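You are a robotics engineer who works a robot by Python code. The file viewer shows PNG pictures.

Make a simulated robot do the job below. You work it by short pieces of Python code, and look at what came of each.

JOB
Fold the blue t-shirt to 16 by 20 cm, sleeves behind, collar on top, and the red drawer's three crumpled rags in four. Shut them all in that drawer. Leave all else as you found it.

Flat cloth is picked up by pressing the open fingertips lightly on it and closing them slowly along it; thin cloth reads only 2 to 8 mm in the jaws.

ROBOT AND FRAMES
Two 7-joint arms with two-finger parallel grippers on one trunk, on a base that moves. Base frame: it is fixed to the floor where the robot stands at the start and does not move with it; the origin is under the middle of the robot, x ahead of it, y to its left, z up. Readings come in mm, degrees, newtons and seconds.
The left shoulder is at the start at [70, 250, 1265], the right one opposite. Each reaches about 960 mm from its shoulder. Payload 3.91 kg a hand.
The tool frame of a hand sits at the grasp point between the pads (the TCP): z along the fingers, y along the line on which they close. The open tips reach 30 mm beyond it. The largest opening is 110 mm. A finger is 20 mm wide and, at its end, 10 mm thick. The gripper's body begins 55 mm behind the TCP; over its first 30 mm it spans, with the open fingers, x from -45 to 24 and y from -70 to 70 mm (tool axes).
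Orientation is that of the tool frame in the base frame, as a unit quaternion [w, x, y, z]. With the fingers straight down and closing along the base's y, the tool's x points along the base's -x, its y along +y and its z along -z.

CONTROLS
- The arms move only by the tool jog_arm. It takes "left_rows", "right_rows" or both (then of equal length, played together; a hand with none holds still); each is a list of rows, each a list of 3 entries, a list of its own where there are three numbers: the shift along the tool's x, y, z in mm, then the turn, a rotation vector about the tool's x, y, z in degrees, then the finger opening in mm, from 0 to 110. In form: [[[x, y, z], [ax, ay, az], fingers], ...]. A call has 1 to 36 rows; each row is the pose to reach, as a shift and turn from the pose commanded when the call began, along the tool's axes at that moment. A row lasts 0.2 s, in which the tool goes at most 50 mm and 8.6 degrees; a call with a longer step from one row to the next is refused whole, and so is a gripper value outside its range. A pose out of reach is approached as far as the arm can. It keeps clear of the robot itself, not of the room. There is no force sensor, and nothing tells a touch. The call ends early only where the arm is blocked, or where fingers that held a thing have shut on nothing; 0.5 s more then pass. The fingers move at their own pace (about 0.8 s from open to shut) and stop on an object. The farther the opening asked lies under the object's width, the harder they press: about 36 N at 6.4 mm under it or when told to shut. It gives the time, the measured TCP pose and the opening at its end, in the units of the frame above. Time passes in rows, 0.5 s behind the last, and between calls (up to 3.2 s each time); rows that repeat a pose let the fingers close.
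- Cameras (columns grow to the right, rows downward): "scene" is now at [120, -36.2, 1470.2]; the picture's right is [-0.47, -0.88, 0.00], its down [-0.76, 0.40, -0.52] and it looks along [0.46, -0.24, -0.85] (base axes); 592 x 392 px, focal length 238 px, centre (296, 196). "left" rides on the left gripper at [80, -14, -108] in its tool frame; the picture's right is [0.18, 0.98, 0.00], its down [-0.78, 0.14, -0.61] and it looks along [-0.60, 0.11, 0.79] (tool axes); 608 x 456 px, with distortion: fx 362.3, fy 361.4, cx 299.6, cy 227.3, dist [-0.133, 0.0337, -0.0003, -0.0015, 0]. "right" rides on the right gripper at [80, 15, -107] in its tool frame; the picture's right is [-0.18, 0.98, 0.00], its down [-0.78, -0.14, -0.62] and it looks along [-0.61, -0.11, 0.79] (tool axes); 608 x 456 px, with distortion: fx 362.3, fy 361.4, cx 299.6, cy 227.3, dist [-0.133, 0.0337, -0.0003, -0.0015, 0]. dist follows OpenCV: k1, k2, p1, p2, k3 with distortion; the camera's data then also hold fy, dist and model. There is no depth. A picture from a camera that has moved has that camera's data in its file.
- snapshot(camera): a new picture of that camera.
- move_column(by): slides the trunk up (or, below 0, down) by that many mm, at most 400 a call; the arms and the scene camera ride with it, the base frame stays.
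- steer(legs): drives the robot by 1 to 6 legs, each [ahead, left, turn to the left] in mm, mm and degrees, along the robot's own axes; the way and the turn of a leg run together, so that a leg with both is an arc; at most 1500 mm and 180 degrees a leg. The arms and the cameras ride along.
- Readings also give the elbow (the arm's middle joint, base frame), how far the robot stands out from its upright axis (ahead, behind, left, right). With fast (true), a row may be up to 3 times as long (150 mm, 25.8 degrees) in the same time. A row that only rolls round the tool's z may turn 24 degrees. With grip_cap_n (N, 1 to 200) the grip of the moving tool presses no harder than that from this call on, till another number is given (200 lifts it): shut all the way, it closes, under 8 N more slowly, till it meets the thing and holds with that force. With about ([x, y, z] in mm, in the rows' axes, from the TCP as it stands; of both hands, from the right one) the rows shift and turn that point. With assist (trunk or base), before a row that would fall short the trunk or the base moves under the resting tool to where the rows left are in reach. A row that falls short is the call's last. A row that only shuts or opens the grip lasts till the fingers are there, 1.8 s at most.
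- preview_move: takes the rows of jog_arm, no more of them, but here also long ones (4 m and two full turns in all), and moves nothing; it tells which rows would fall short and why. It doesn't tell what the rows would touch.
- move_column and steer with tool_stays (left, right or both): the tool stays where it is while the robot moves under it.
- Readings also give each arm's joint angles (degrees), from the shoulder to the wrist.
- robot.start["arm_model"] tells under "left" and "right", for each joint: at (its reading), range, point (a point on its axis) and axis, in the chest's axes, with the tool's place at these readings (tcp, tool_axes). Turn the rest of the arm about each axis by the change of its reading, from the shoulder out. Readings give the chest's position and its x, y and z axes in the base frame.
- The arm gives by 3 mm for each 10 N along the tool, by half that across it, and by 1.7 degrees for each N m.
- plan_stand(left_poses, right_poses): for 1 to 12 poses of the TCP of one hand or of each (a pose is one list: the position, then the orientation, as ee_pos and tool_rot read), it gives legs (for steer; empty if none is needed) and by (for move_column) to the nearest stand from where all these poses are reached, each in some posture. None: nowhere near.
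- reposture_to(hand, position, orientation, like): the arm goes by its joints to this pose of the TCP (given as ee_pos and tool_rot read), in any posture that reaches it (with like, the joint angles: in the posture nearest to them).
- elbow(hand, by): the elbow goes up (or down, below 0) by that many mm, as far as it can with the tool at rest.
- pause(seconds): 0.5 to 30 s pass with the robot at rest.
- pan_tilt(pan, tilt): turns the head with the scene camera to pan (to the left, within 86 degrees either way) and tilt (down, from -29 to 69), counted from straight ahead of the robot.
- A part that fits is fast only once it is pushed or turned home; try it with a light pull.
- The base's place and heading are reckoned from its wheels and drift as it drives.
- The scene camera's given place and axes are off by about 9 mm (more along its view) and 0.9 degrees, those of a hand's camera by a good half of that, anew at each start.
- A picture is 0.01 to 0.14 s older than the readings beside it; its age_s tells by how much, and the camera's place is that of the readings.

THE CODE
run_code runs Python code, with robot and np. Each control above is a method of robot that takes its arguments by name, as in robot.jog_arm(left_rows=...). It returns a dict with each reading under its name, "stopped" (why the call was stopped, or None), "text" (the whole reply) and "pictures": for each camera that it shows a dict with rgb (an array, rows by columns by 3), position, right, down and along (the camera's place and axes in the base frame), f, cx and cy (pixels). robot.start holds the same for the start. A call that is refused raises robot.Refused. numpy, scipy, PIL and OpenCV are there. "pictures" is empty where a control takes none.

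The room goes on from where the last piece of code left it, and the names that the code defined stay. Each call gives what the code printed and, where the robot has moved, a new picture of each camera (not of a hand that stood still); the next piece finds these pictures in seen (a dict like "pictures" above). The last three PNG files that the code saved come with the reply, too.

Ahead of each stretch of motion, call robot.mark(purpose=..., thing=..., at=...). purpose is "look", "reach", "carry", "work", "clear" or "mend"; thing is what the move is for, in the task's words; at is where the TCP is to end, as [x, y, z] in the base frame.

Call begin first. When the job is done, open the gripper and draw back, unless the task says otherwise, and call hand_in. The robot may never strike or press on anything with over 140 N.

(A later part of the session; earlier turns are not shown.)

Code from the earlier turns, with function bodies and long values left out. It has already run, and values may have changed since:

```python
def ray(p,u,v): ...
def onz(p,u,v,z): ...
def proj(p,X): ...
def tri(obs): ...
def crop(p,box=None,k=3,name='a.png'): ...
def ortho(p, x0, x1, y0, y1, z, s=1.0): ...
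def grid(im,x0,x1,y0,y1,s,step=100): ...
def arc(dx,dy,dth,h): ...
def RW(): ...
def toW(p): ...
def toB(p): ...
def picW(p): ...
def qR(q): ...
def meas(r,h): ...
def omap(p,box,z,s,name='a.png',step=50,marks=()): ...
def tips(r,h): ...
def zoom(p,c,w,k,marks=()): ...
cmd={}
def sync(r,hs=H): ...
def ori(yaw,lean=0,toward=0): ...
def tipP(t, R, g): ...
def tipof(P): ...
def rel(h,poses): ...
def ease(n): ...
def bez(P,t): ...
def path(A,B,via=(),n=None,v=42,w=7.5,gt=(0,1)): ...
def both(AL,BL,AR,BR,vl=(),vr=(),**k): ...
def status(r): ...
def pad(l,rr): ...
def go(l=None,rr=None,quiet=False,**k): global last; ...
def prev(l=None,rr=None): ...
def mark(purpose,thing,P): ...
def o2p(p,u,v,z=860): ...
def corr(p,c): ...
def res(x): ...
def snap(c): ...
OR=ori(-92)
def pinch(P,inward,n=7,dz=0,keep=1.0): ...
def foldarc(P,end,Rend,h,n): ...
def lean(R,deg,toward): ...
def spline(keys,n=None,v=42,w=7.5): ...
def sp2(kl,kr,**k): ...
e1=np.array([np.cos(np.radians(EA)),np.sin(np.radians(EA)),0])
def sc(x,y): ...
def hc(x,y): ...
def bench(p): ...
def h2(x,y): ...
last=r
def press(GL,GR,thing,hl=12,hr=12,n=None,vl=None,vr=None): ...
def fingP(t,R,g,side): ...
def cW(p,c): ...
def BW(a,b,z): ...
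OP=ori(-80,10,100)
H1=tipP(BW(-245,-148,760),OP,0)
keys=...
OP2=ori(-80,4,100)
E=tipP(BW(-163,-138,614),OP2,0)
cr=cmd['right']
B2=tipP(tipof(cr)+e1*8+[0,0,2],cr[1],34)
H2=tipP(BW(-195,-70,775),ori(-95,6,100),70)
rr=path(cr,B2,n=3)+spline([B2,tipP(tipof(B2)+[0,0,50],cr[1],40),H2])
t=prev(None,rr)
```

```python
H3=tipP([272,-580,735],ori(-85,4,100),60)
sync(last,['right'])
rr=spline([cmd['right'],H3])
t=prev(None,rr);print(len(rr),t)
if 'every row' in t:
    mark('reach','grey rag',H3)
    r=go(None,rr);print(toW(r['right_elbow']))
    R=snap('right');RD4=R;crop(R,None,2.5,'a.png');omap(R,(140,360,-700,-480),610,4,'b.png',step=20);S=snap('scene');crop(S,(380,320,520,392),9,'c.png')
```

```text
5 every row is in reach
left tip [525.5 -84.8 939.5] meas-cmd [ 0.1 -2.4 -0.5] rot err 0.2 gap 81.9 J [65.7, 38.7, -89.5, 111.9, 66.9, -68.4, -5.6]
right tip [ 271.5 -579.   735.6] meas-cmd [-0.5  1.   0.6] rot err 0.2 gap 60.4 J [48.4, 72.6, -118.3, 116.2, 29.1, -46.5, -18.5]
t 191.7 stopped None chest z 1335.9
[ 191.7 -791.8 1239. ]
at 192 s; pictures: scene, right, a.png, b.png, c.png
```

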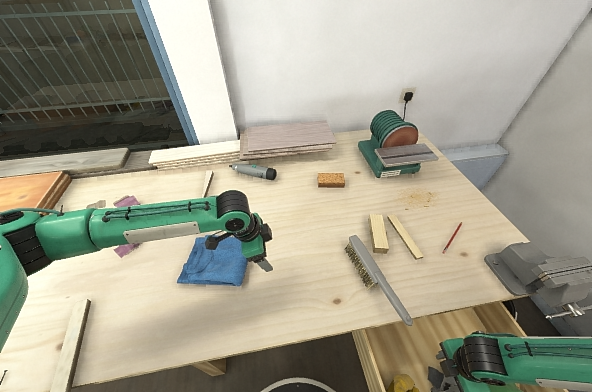

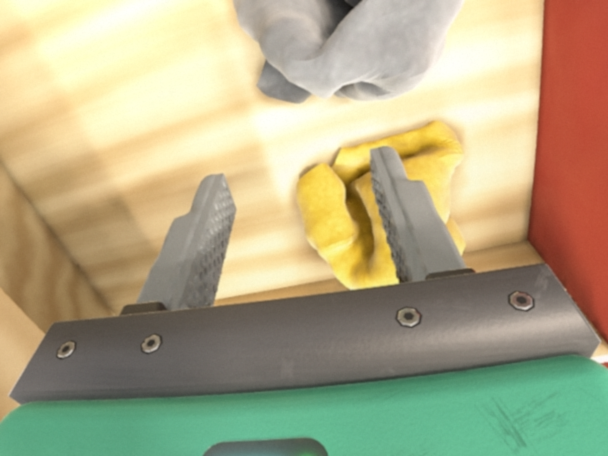

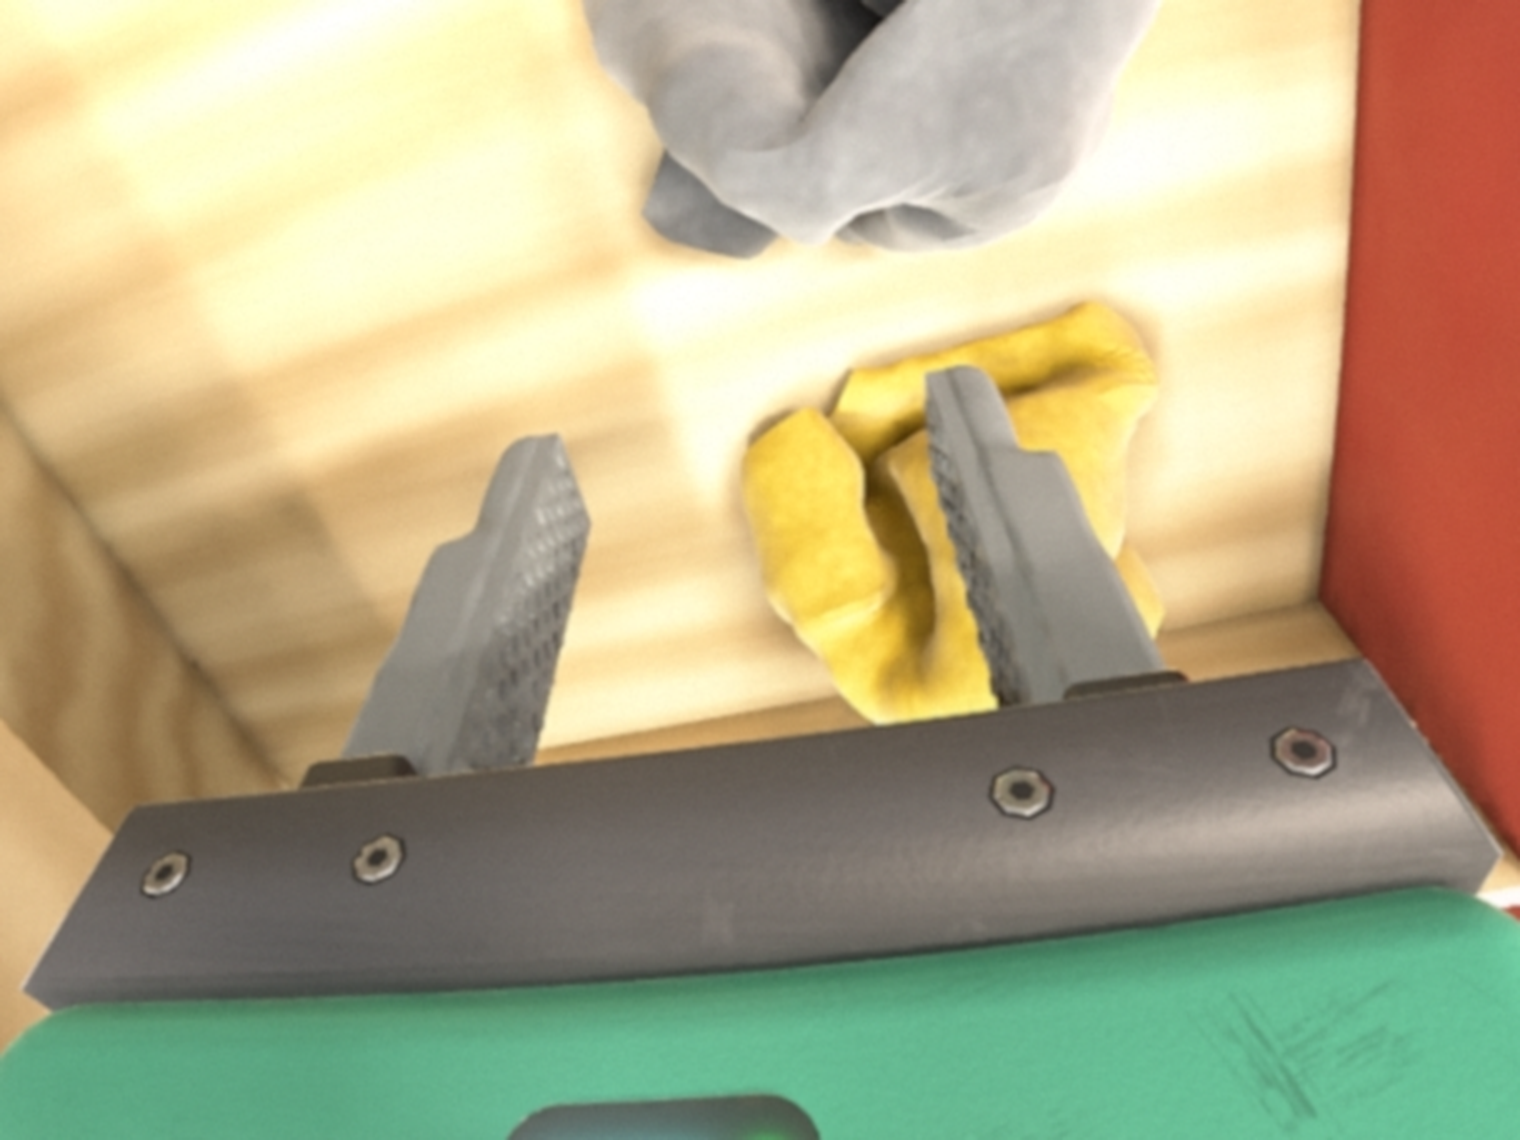

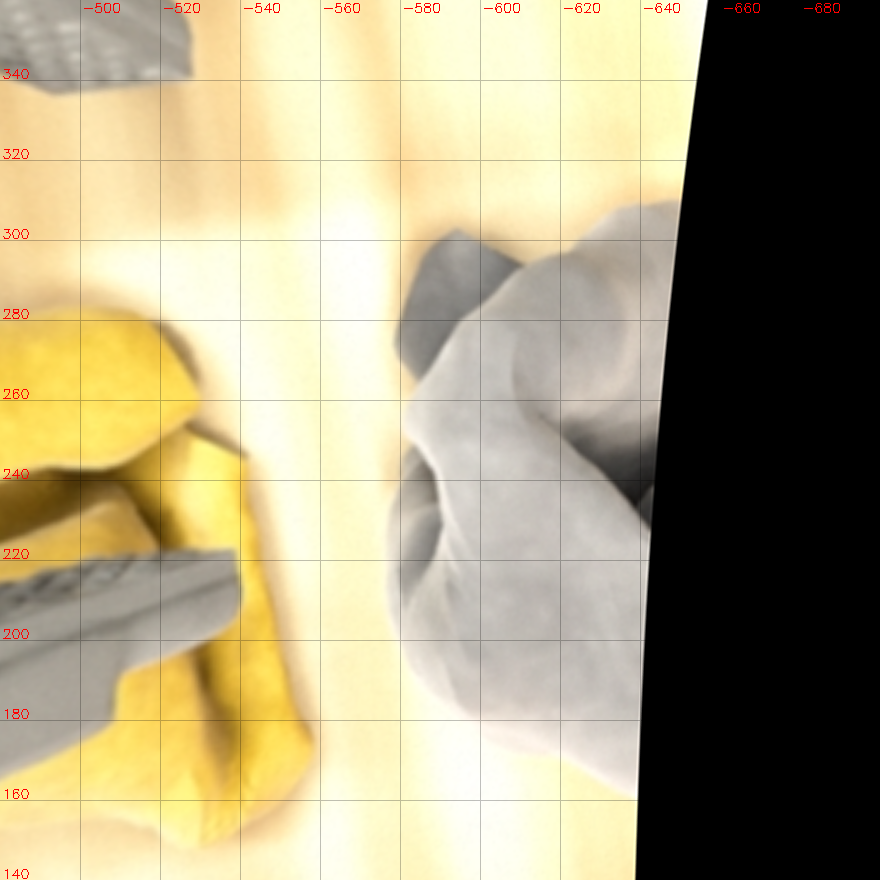

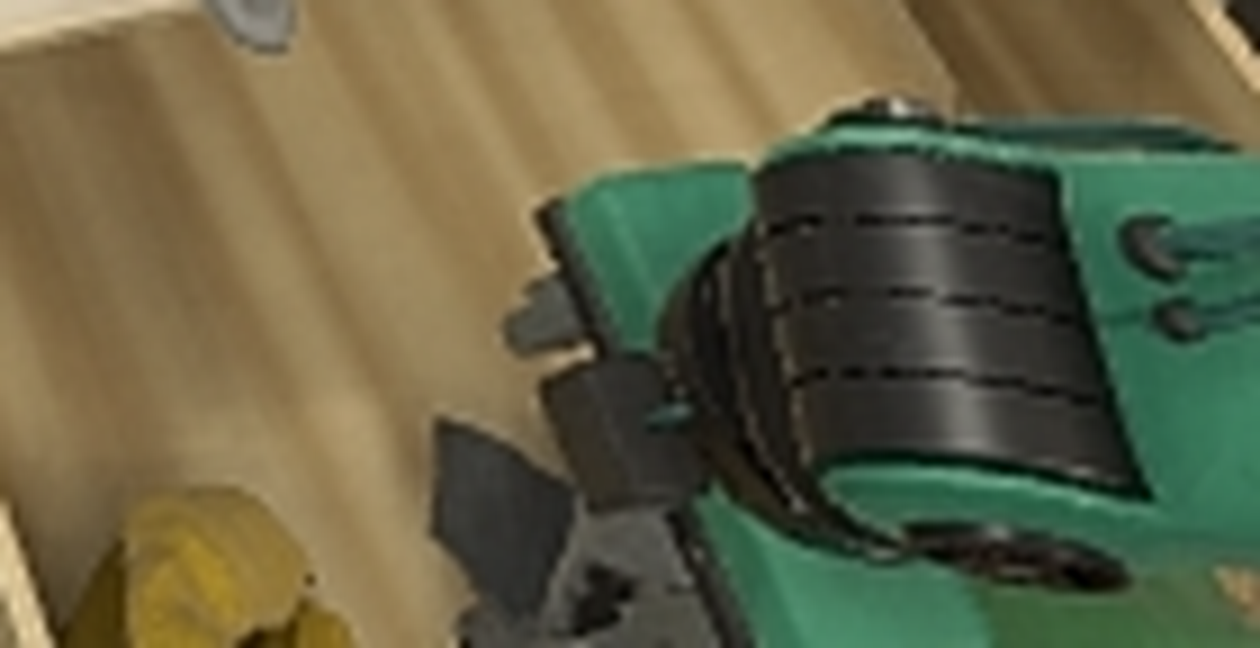

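```python
OGy=ori(-85,20,95)
GR=tipP([286,-597,602.5],OGy,38)
sync(last,['right'])
ax=OGy.apply([0,0,1.])
rr=spline([cmd['right'],tipP(tipof(GR)-ax*70,OGy,38),tipP(tipof(GR)-ax*14,OGy,38)])+path(tipP(tipof(GR)-ax*14,OGy,38),GR,n=3)
t=prev(None,rr);print(len(rr),t)
if 'every row' in t:
    mark('reach','grey rag',GR)
    r=go(None,rr)
    crop(snap('right'),None,2,'a.png')
```

```text
8 every row is in reach
left tip [525.2 -83.2 939.3] meas-cmd [-0.1 -0.8 -0.7] rot err 0.2 gap 81.9 J [65.7, 38.7, -89.5, 111.9, 66.9, -68.4, -5.6]
right tip [ 286.6 -594.4  607.5] meas-cmd [0.7 2.6 5. ] rot err 0.1 gap 38.4 J [38.3, 51.9, -117.5, 92.4, 22.9, -55.3, -7.3]
t 193.6 stopped None chest z 1336.1
at 194 s; pictures: scene, right, a.png
```

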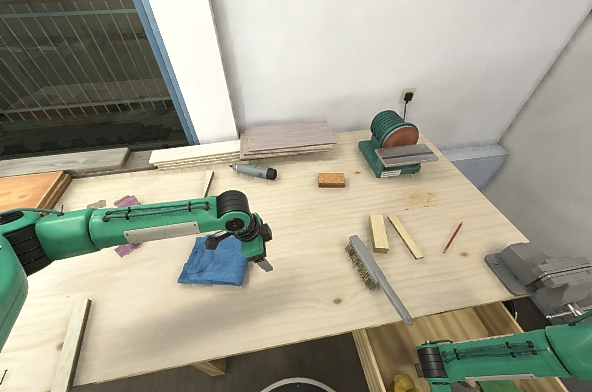

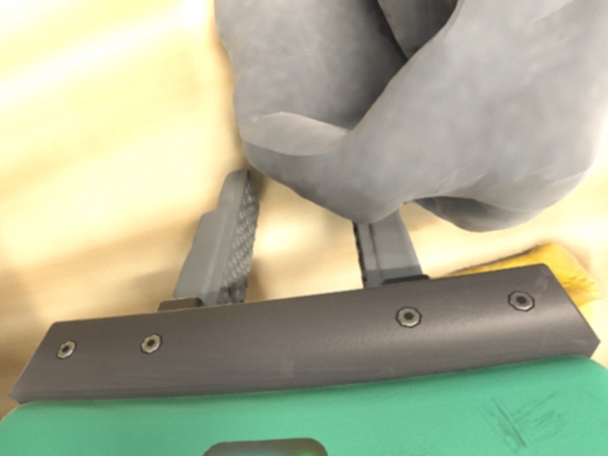

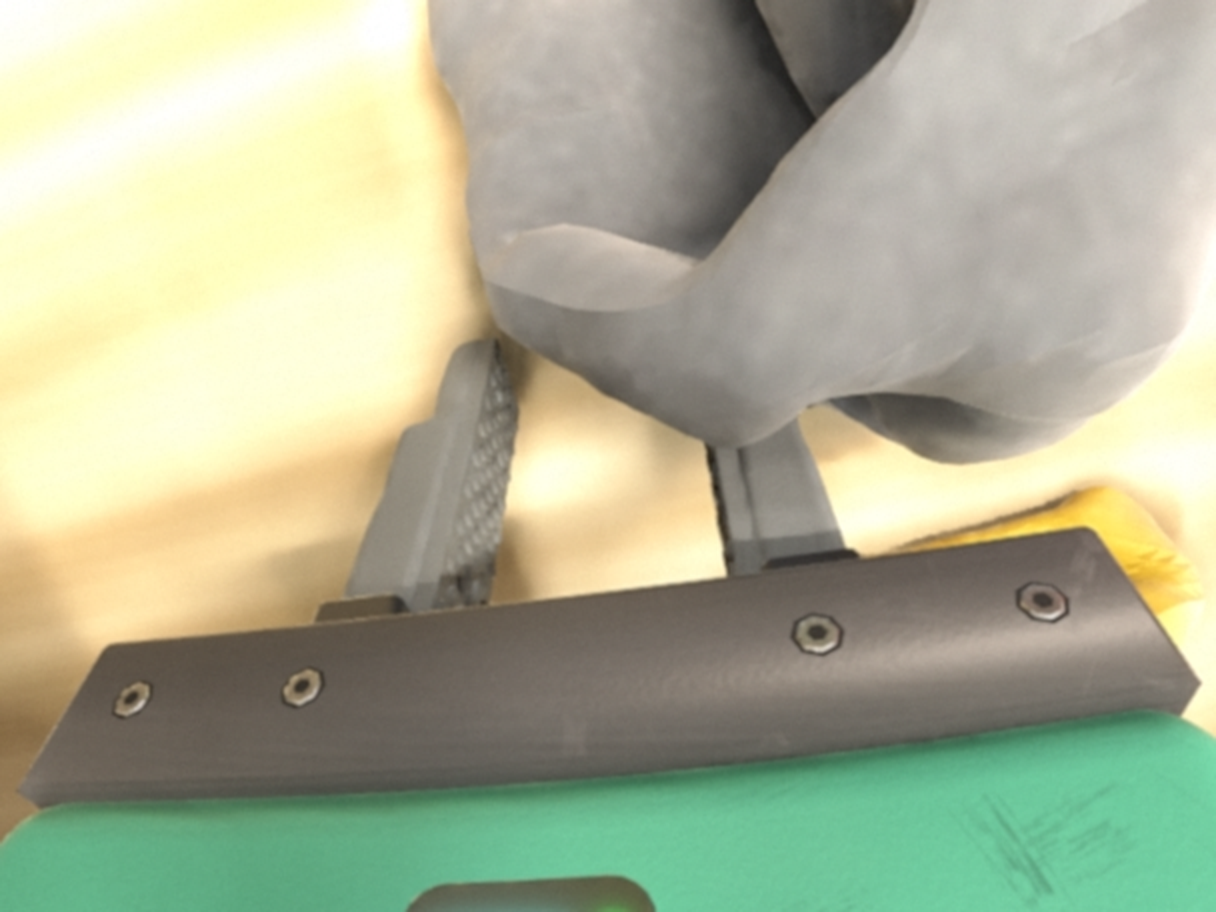

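```python
mark('work','grey rag, pinch',GR)
r=go(None,pinch(GR,[-1,-0.09],n=8,dz=1))
if r['right_finger_gap']>1.5:
    U=tipP([300,-640,930],ori(-100,0,0),0)
    rr=spline([cmd['right'],tipP([262,-610,760],ori(-88,10,95),0),U],v=34)
    t=prev(None,rr);print(len(rr),t)
    if 'every row' in t:
        mark('carry','grey rag',U)
        r=go(None,rr);print(toW(r['right_elbow']))
        R=snap('right');crop(R,None,2,'a.png');S=snap('scene');crop(S,(360,260,592,392),6,'b.png')
```

```text
left tip [525.1 -84.1 939.5] meas-cmd [-0.2 -1.6 -0.5] rot err 0.2 gap 81.9 J [65.8, 38.7, -89.5, 112.1, 67.0, -68.6, -5.5]
right tip [ 272.7 -596.4  607.6] meas-cmd [3.8 2.  4.1] rot err 0.9 gap 0.0 J [37.7, 52.8, -118.6, 93.9, 19.6, -55.4, -4.1]
t 200.2 stopped None chest z 1334.3
at 200 s; pictures: scene, right
```

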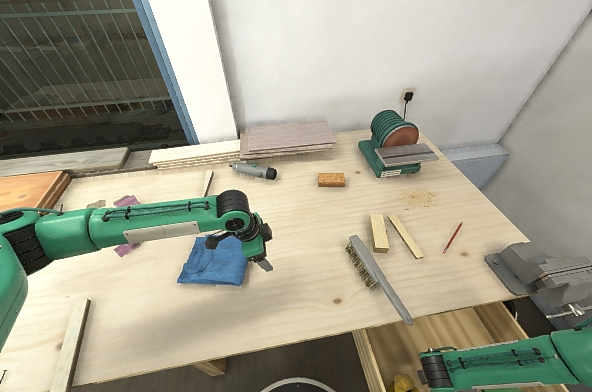

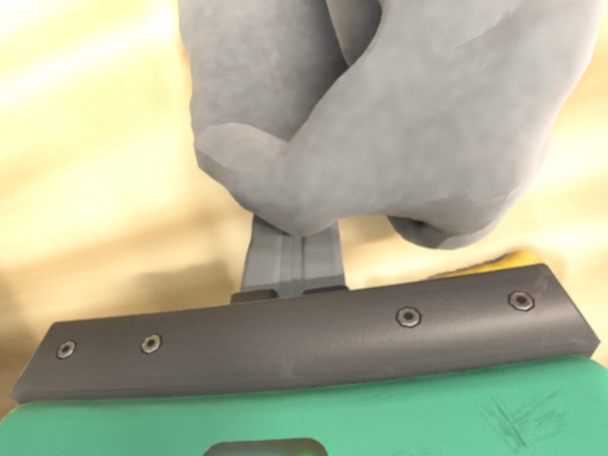

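```python
cr=cmd['right']
O2=ori(-85,14,95)
A=tipP([270,-578,635],OGy,56);B=tipP([268,-620,634],O2,56)
rr=spline([cr,tipP([272,-585,618],OGy,30),A,B],v=25)
mark('mend','grey rag, grip anew',B)
r=go(None,rr+[(B[0],O2,g) for g in(44,32,20,8,0,0)])
crop(snap('right'),None,2,'a.png')
```

```text
left tip [525.1 -84.9 939.5] meas-cmd [-0.2 -2.6 -0.5] rot err 0.2 gap 81.9 J [65.8, 38.7, -89.5, 112.1, 67.0, -68.6, -5.5]
right tip [ 268.9 -620.1  633.6] meas-cmd [ 0.7 -0.3 -0.3] rot err 0.6 gap 3.1 J [39.7, 60.7, -118.2, 98.2, 21.1, -47.1, -9.5]
t 209.0 stopped None chest z 1334.2
at 209 s; pictures: scene, right, a.png
```

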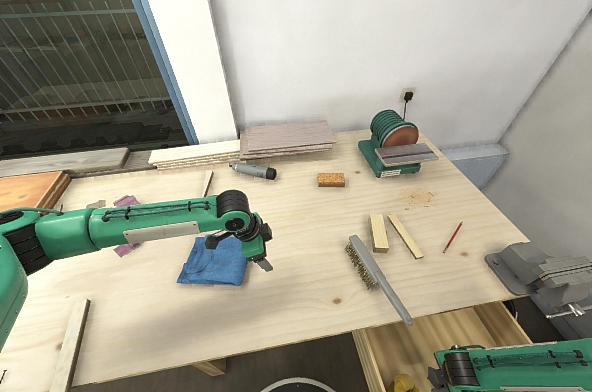

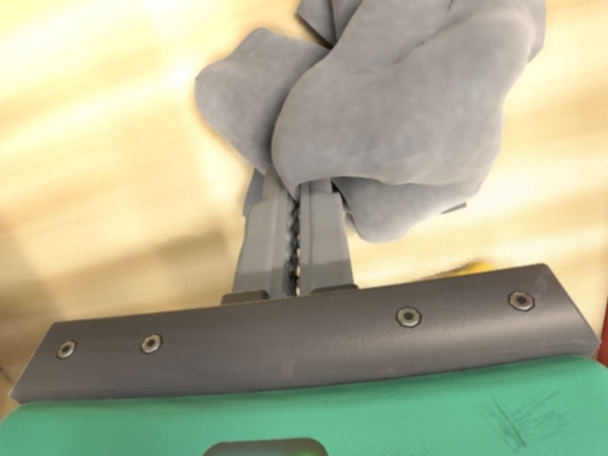

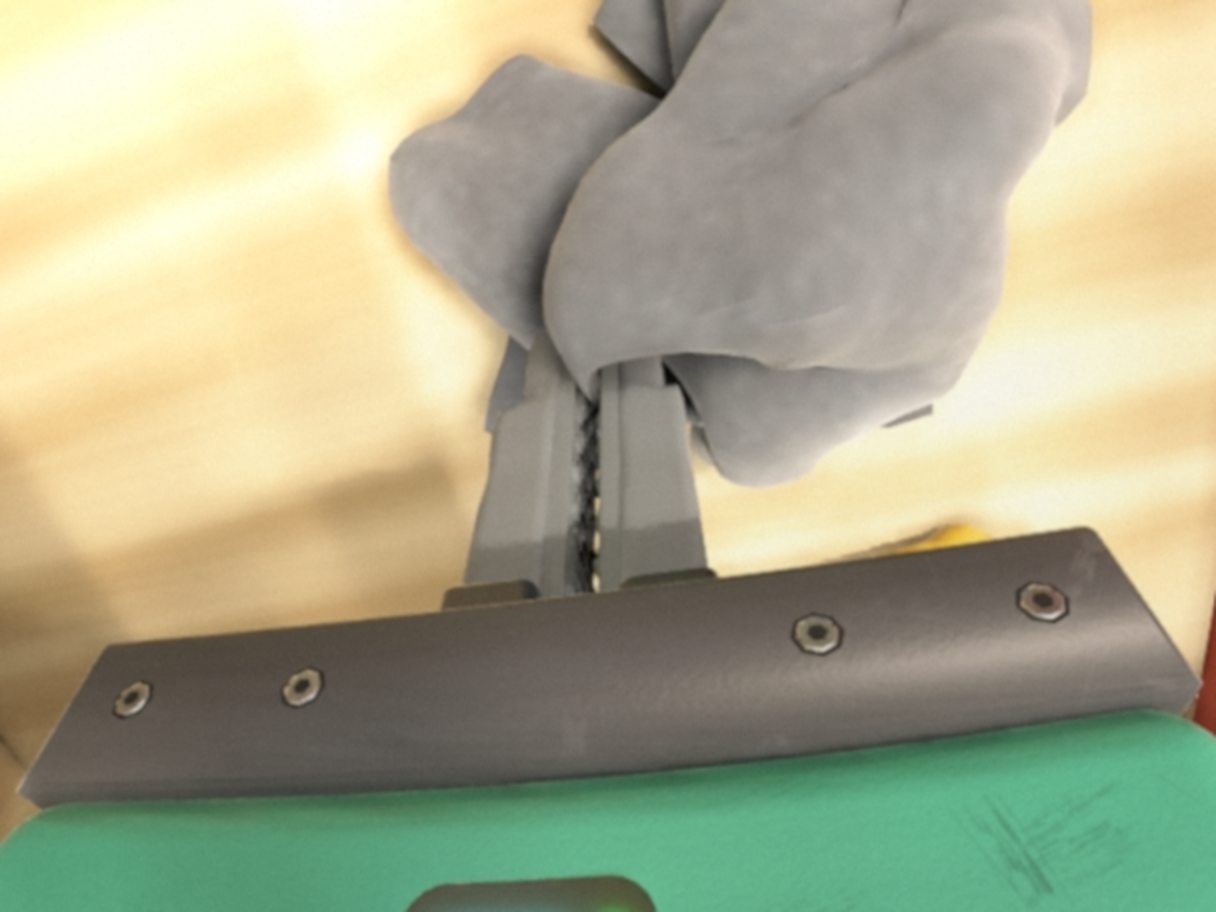

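```python
U=tipP([255,-600,880],ori(-100,6,0),0)
mark('carry','grey rag',U)
r=robot.move_column(by=95);last=r;sync(r)
rr=spline([cmd['right'],U],v=34)
t=prev(None,rr);print(len(rr),t)
if 'every row' in t:
    r=go(None,rr);print(toW(r['right_elbow']))
    R=snap('right');crop(R,None,2,'a.png');S=snap('scene');crop(S,(360,260,592,392),6,'b.png')
```

```text
6 every row is in reach
left tip [ 524.7  -85.3 1034.8] meas-cmd [-0.8  0.2  0.8] rot err 0.0 gap 81.9 J [65.9, 38.7, -89.6, 112.0, 67.0, -68.4, -5.5]
right tip [ 255.5 -599.1  881. ] meas-cmd [0.6 1.1 1. ] rot err 0.4 gap 3.1 J [52.9, 81.8, -116.2, 120.6, 47.7, -47.3, -22.6]
t 212.5 stopped None chest z 1430.1
[ 151.  -809.1 1378.1]
at 213 s; pictures: scene, right, left, a.png, b.png
```

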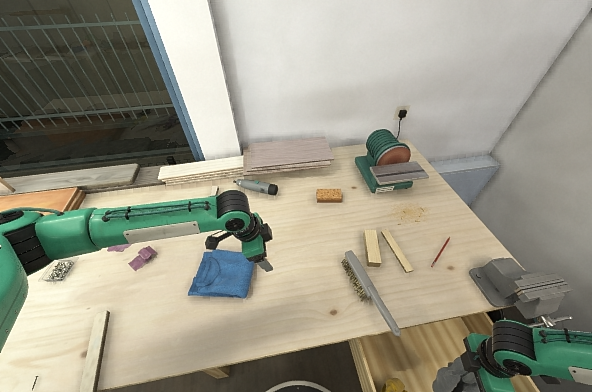

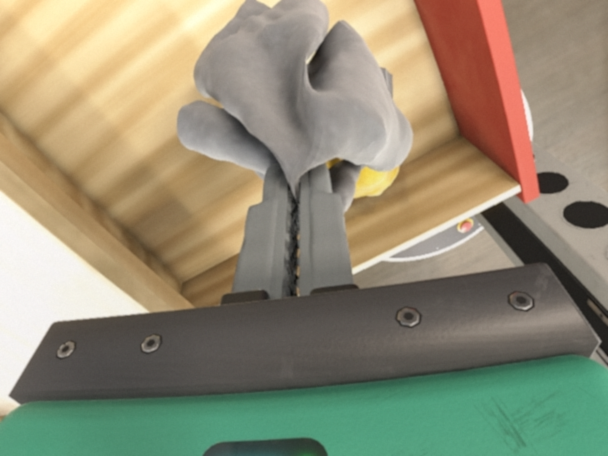

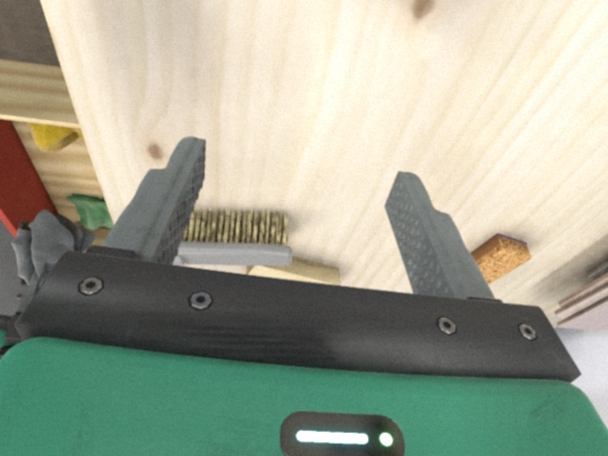

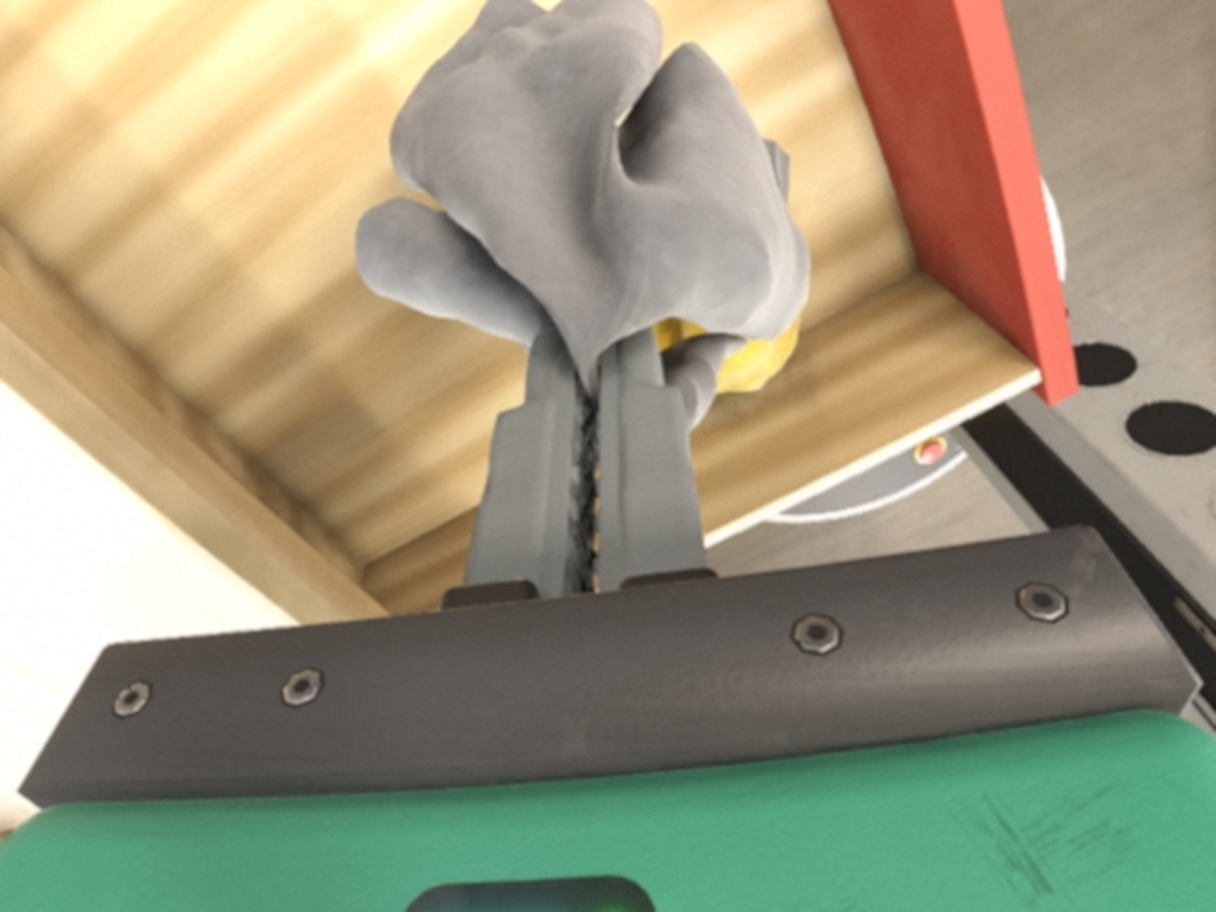

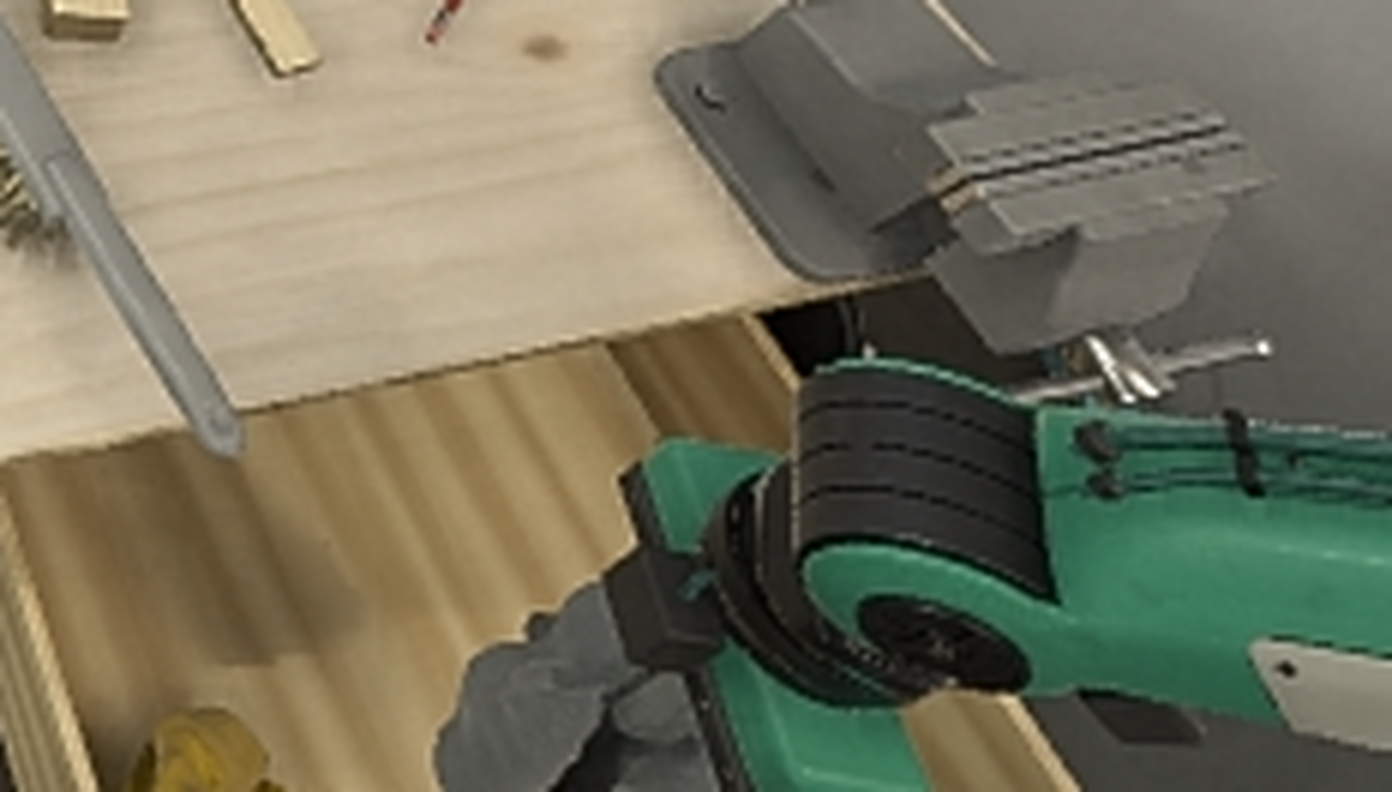

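```python
L=snap('left');crop(L,(50,170,140,250),10,'b.png')
E=tipP([640,-185,885],OR,0)
rr=spline([cmd['right'],tipP([255,-450,950],ori(-100,10,0),0),tipP([300,-290,965],ori(-98,6,0),0),tipP([430,-195,945],ori(-95),0),E],v=34)
l=path(cmd['left'],tipP([470,10,1010],ori(90,10,90),82),n=10)
t=prev(l,rr);print(len(rr),t)
if 'every row' in t:
    mark('carry','grey rag, drag onto the bench',E)
    r=go(l,rr);print(toW(r['right_elbow']))
    S=snap('scene');omap(S,(350,750,-380,20),858,2.5,'a.png');crop(snap('left'),None,2,'c.png')
```

```text
26 every row is in reach
left tip [ 469.6   12.4 1010.4] meas-cmd [-0.4  2.6  0.4] rot err 0.4 gap 81.9 J [64.1, 51.5, -93.2, 119.6, 67.5, -68.3, -20.0]
right tip [ 640.9 -184.7  882.5] meas-cmd [ 0.9  0.4 -2.5] rot err 0.3 gap 3.1 J [62.4, 10.8, -96.2, 64.7, 68.7, -69.1, -28.6]
t 220.2 stopped None chest z 1430.3
[ 446.3 -470.4 1245. ]
at 220 s; pictures: scene, right, left, b.png, a.png, c.png
```

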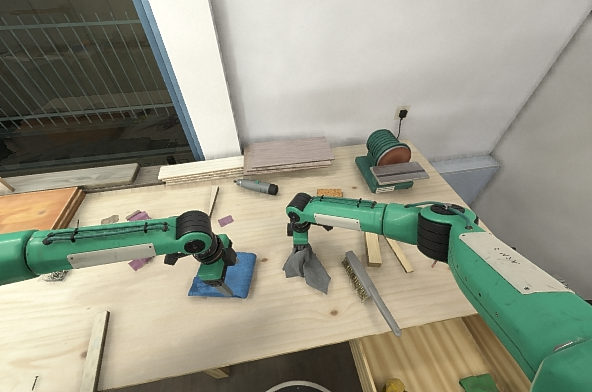

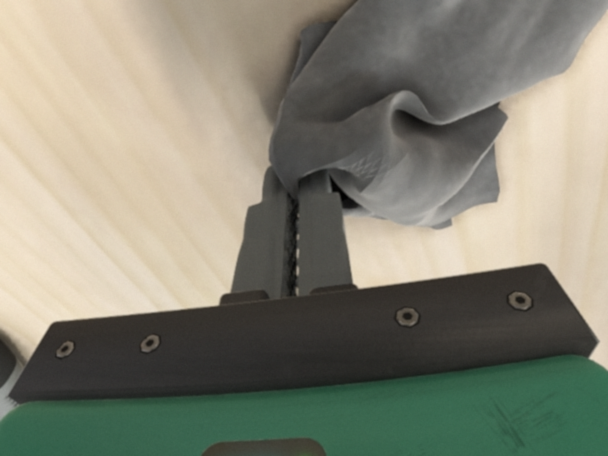

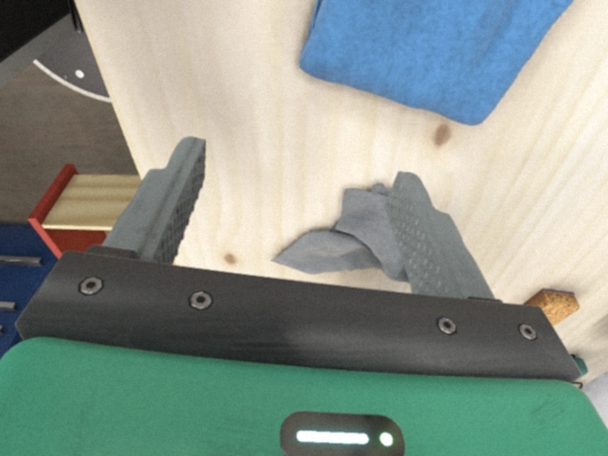

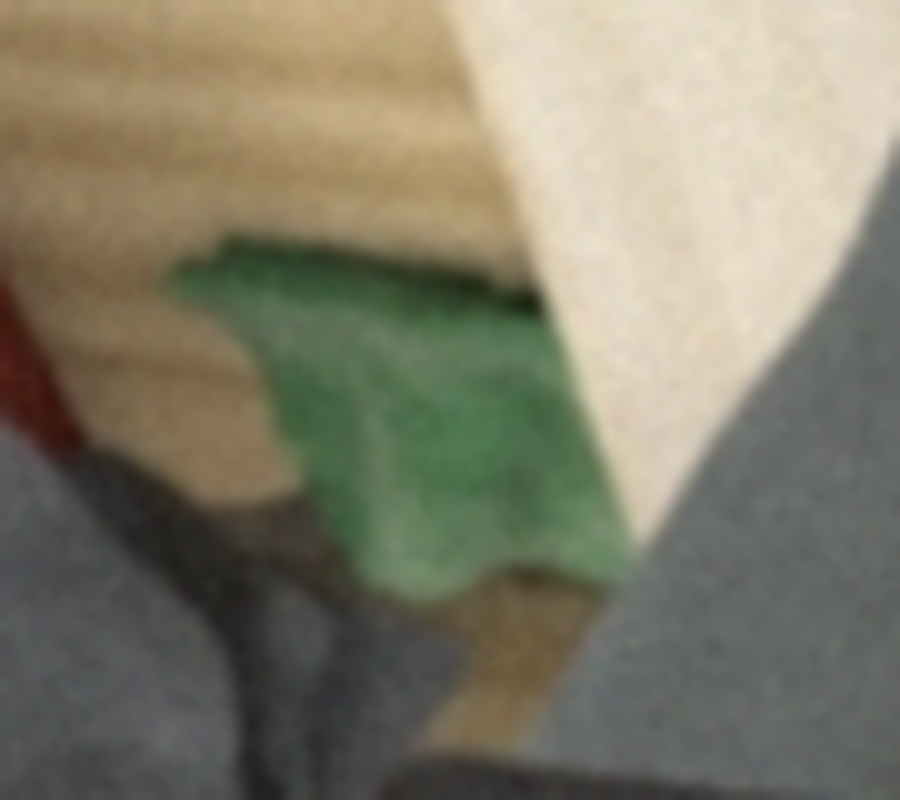

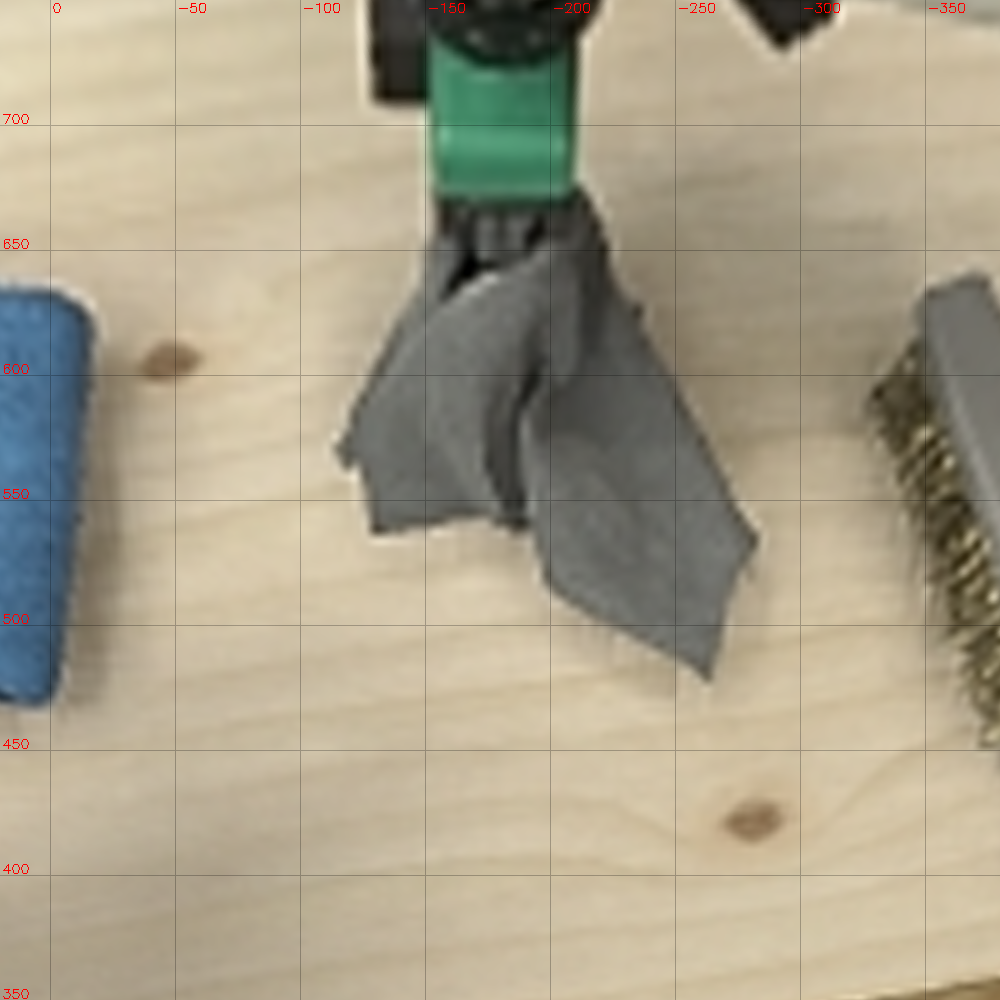

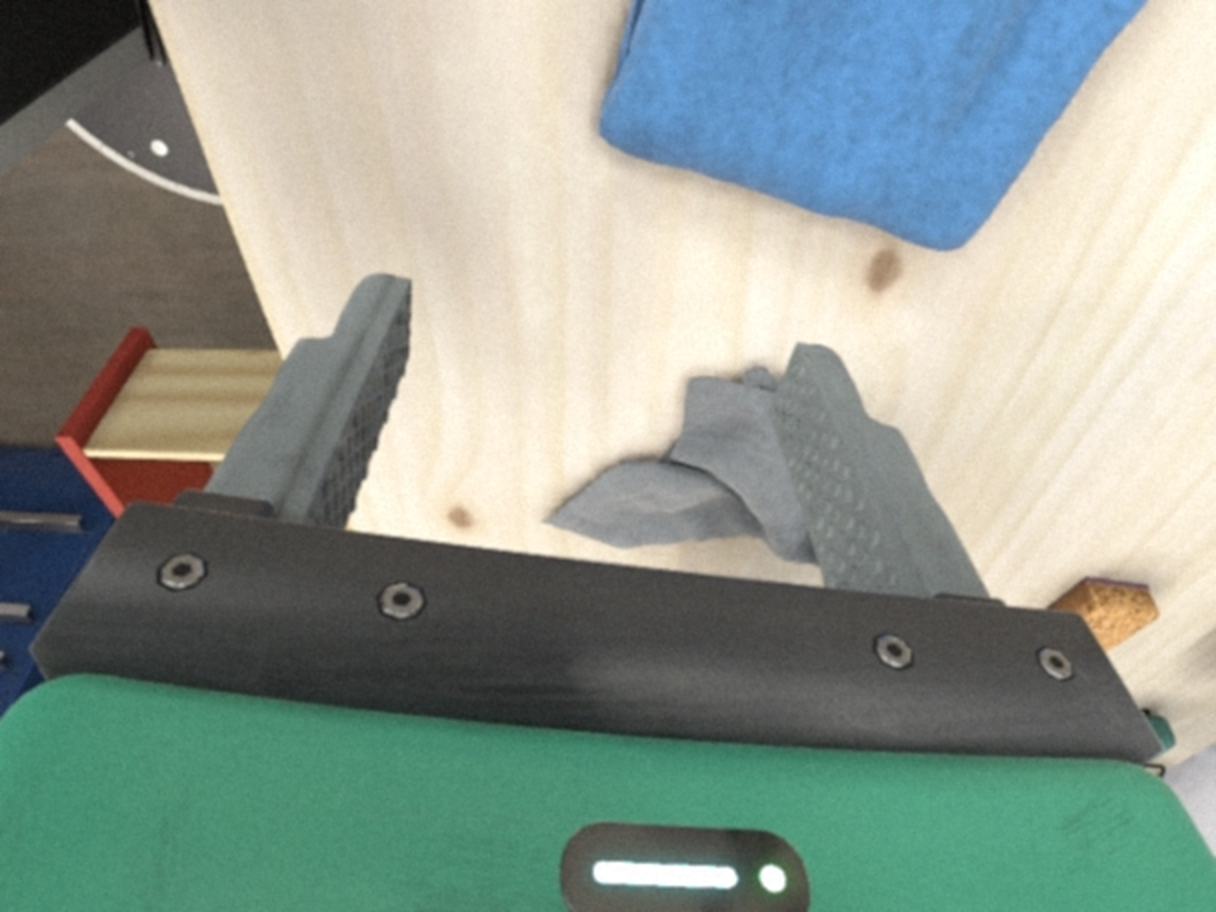

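```python
sync(last)
OL1=ori(57,12,57);OR1=ori(-69,12,-69)
HL=tipP([548,-135,925],OL1,50);HR=tipP([495,-262,925],OR1,50)
cr=cmd['right']
R1=tipP([648,-185,872],OR,0);R1o=(R1[0],OR,40)
rr=path(cr,R1,n=2)+[R1o,R1o]+spline([R1o,tipP([650,-195,950],OR,45),tipP([560,-265,965],ori(-78,8,-78),50),HR])
l=[cmd['left']]*6+spline([cmd['left'],tipP([520,-80,975],ori(68,12,68),60),HL],n=len(rr)-6)
t=prev(l,rr);print(len(rr),t)
if 'every row' in t:
    mark('reach','grey rag, two neighbouring corners',HR)
    r=go(l,rr)
    L=snap('left');R=snap('right');S=snap('scene');omap(L,(460,660,-300,-80),855,4,'b.png',step=20);omap(R,(440,640,-320,-100),855,4,'c.png',step=20);crop(L,None,2,'a.png')
```

```text
13 every row is in reach
left tip [ 548.1 -134.5  924.4] meas-cmd [ 0.2  0.5 -0.6] rot err 0.3 gap 49.3 J [63.3, 23.4, -96.6, 87.6, 75.7, -66.0, -57.1]
right tip [ 494.9 -261.4  925.5] meas-cmd [-0.   0.6  0.5] rot err 0.2 gap 51.0 J [61.2, 35.8, -97.9, 102.4, 68.6, -62.9, -40.8]
t 224.3 stopped None chest z 1430.1
at 224 s; pictures: scene, right, left, b.png, c.png, a.png
```

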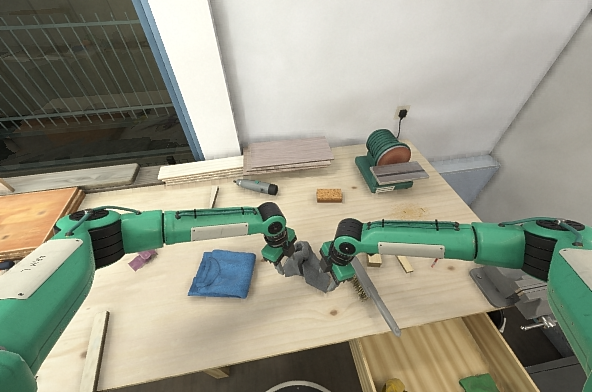

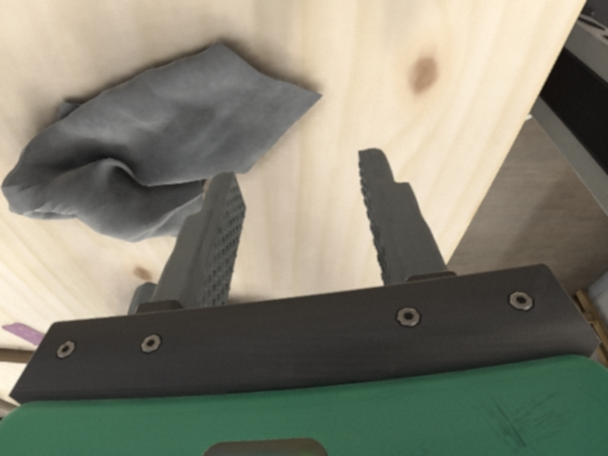

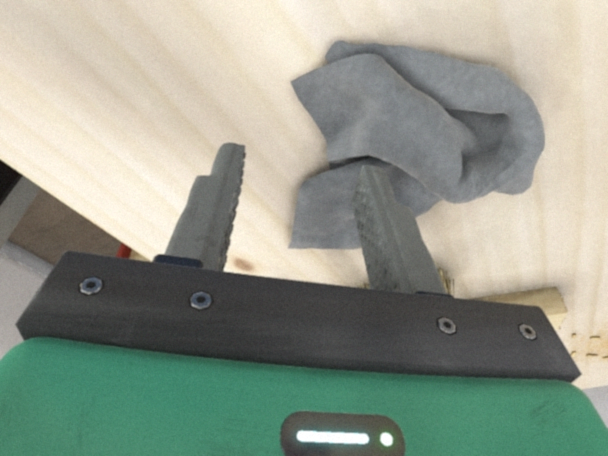

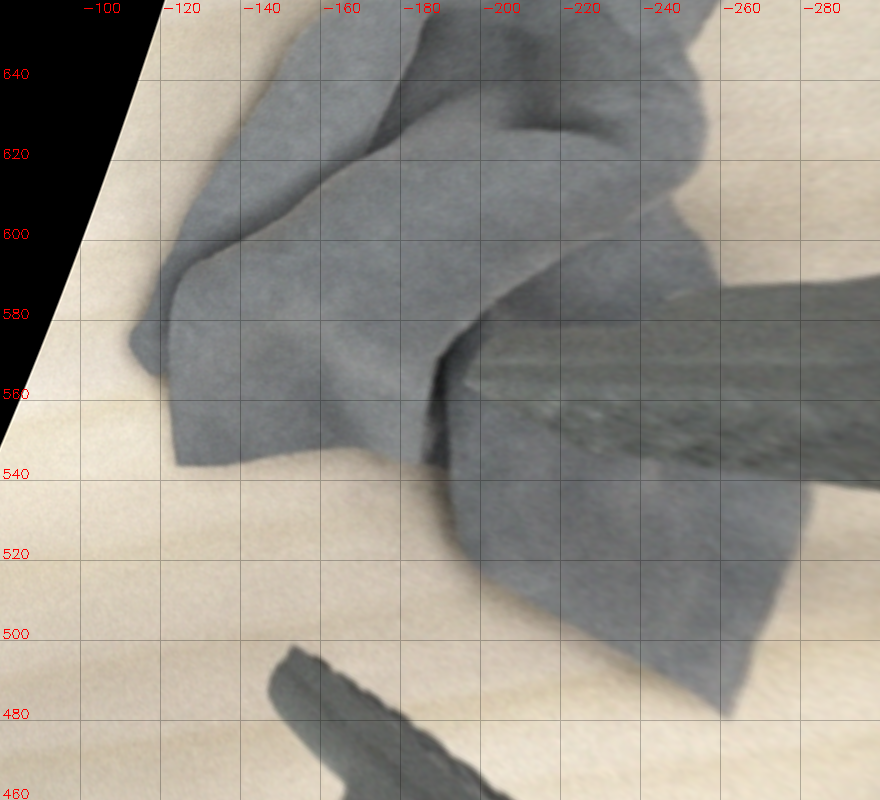

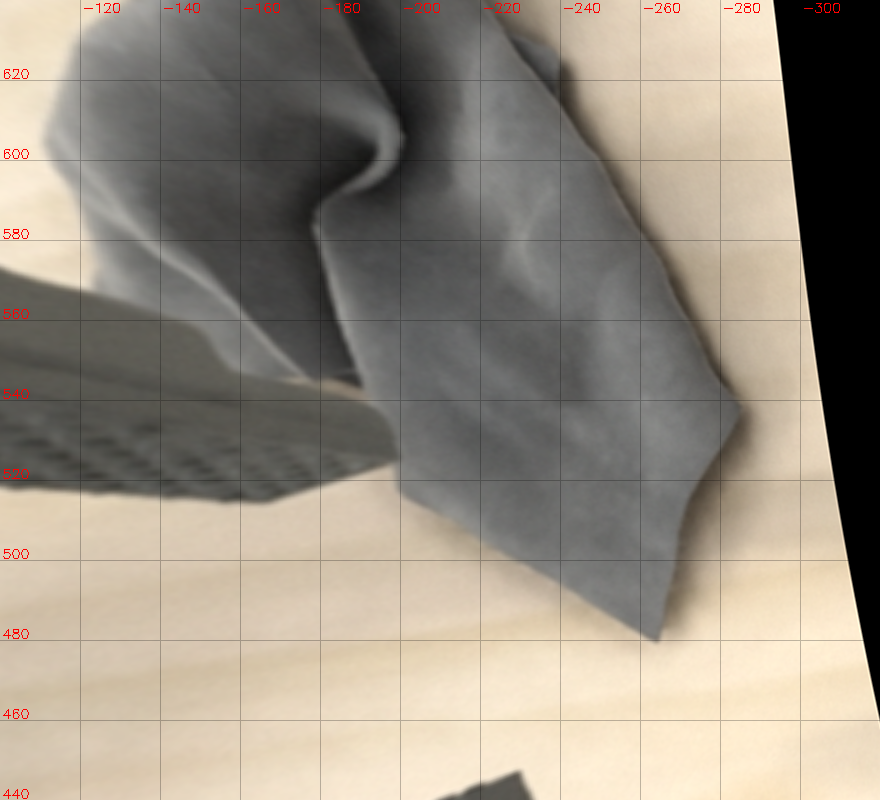

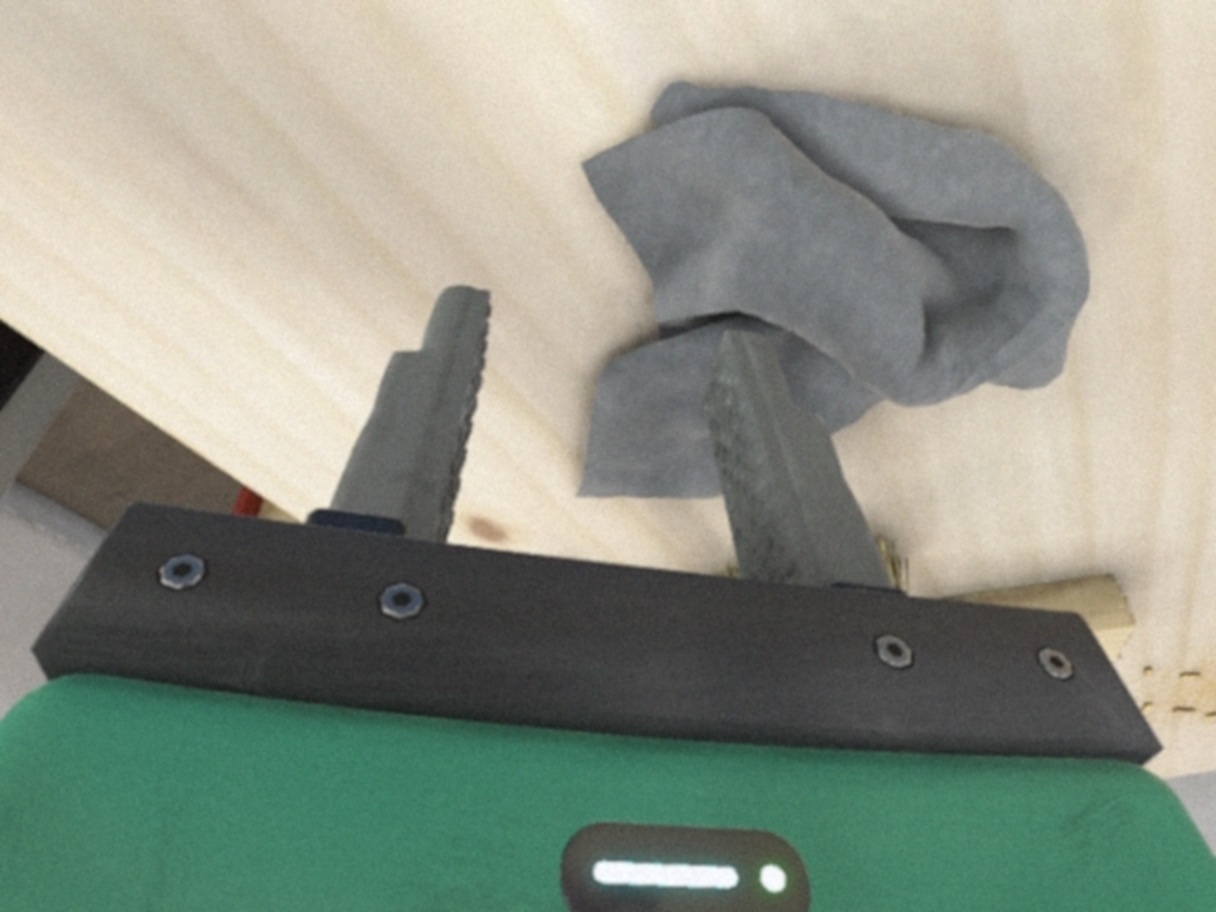

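```python
pl=snap('left'); pr=snap('right'); ps=snap('scene')
from PIL import Image
Image.fromarray(pl['rgb']).save('l.png'); Image.fromarray(pr['rgb']).save('r.png'); Image.fromarray(ps['rgb']).resize((1184,784)).save('s.png')
print(cmd)
```

```text
{'left': (array([ 551.4, -129.8,  954.3]), Rotation.from_matrix(array([[ 0.5,  0.8, -0.1],
                            [ 0.8, -0.5, -0.2],
                            [-0.2,  0. , -1. ]])), 50.0), 'right': (array([ 497.2, -267.8,  954.3]), Rotation.from_matrix(array([[ 0.4, -0.9, -0.1],
                            [-0.9, -0.4,  0.2],
                            [-0.2,  0. , -1. ]])), 50.0)}
at 224 s; pictures: l.png, r.png, s.png
```

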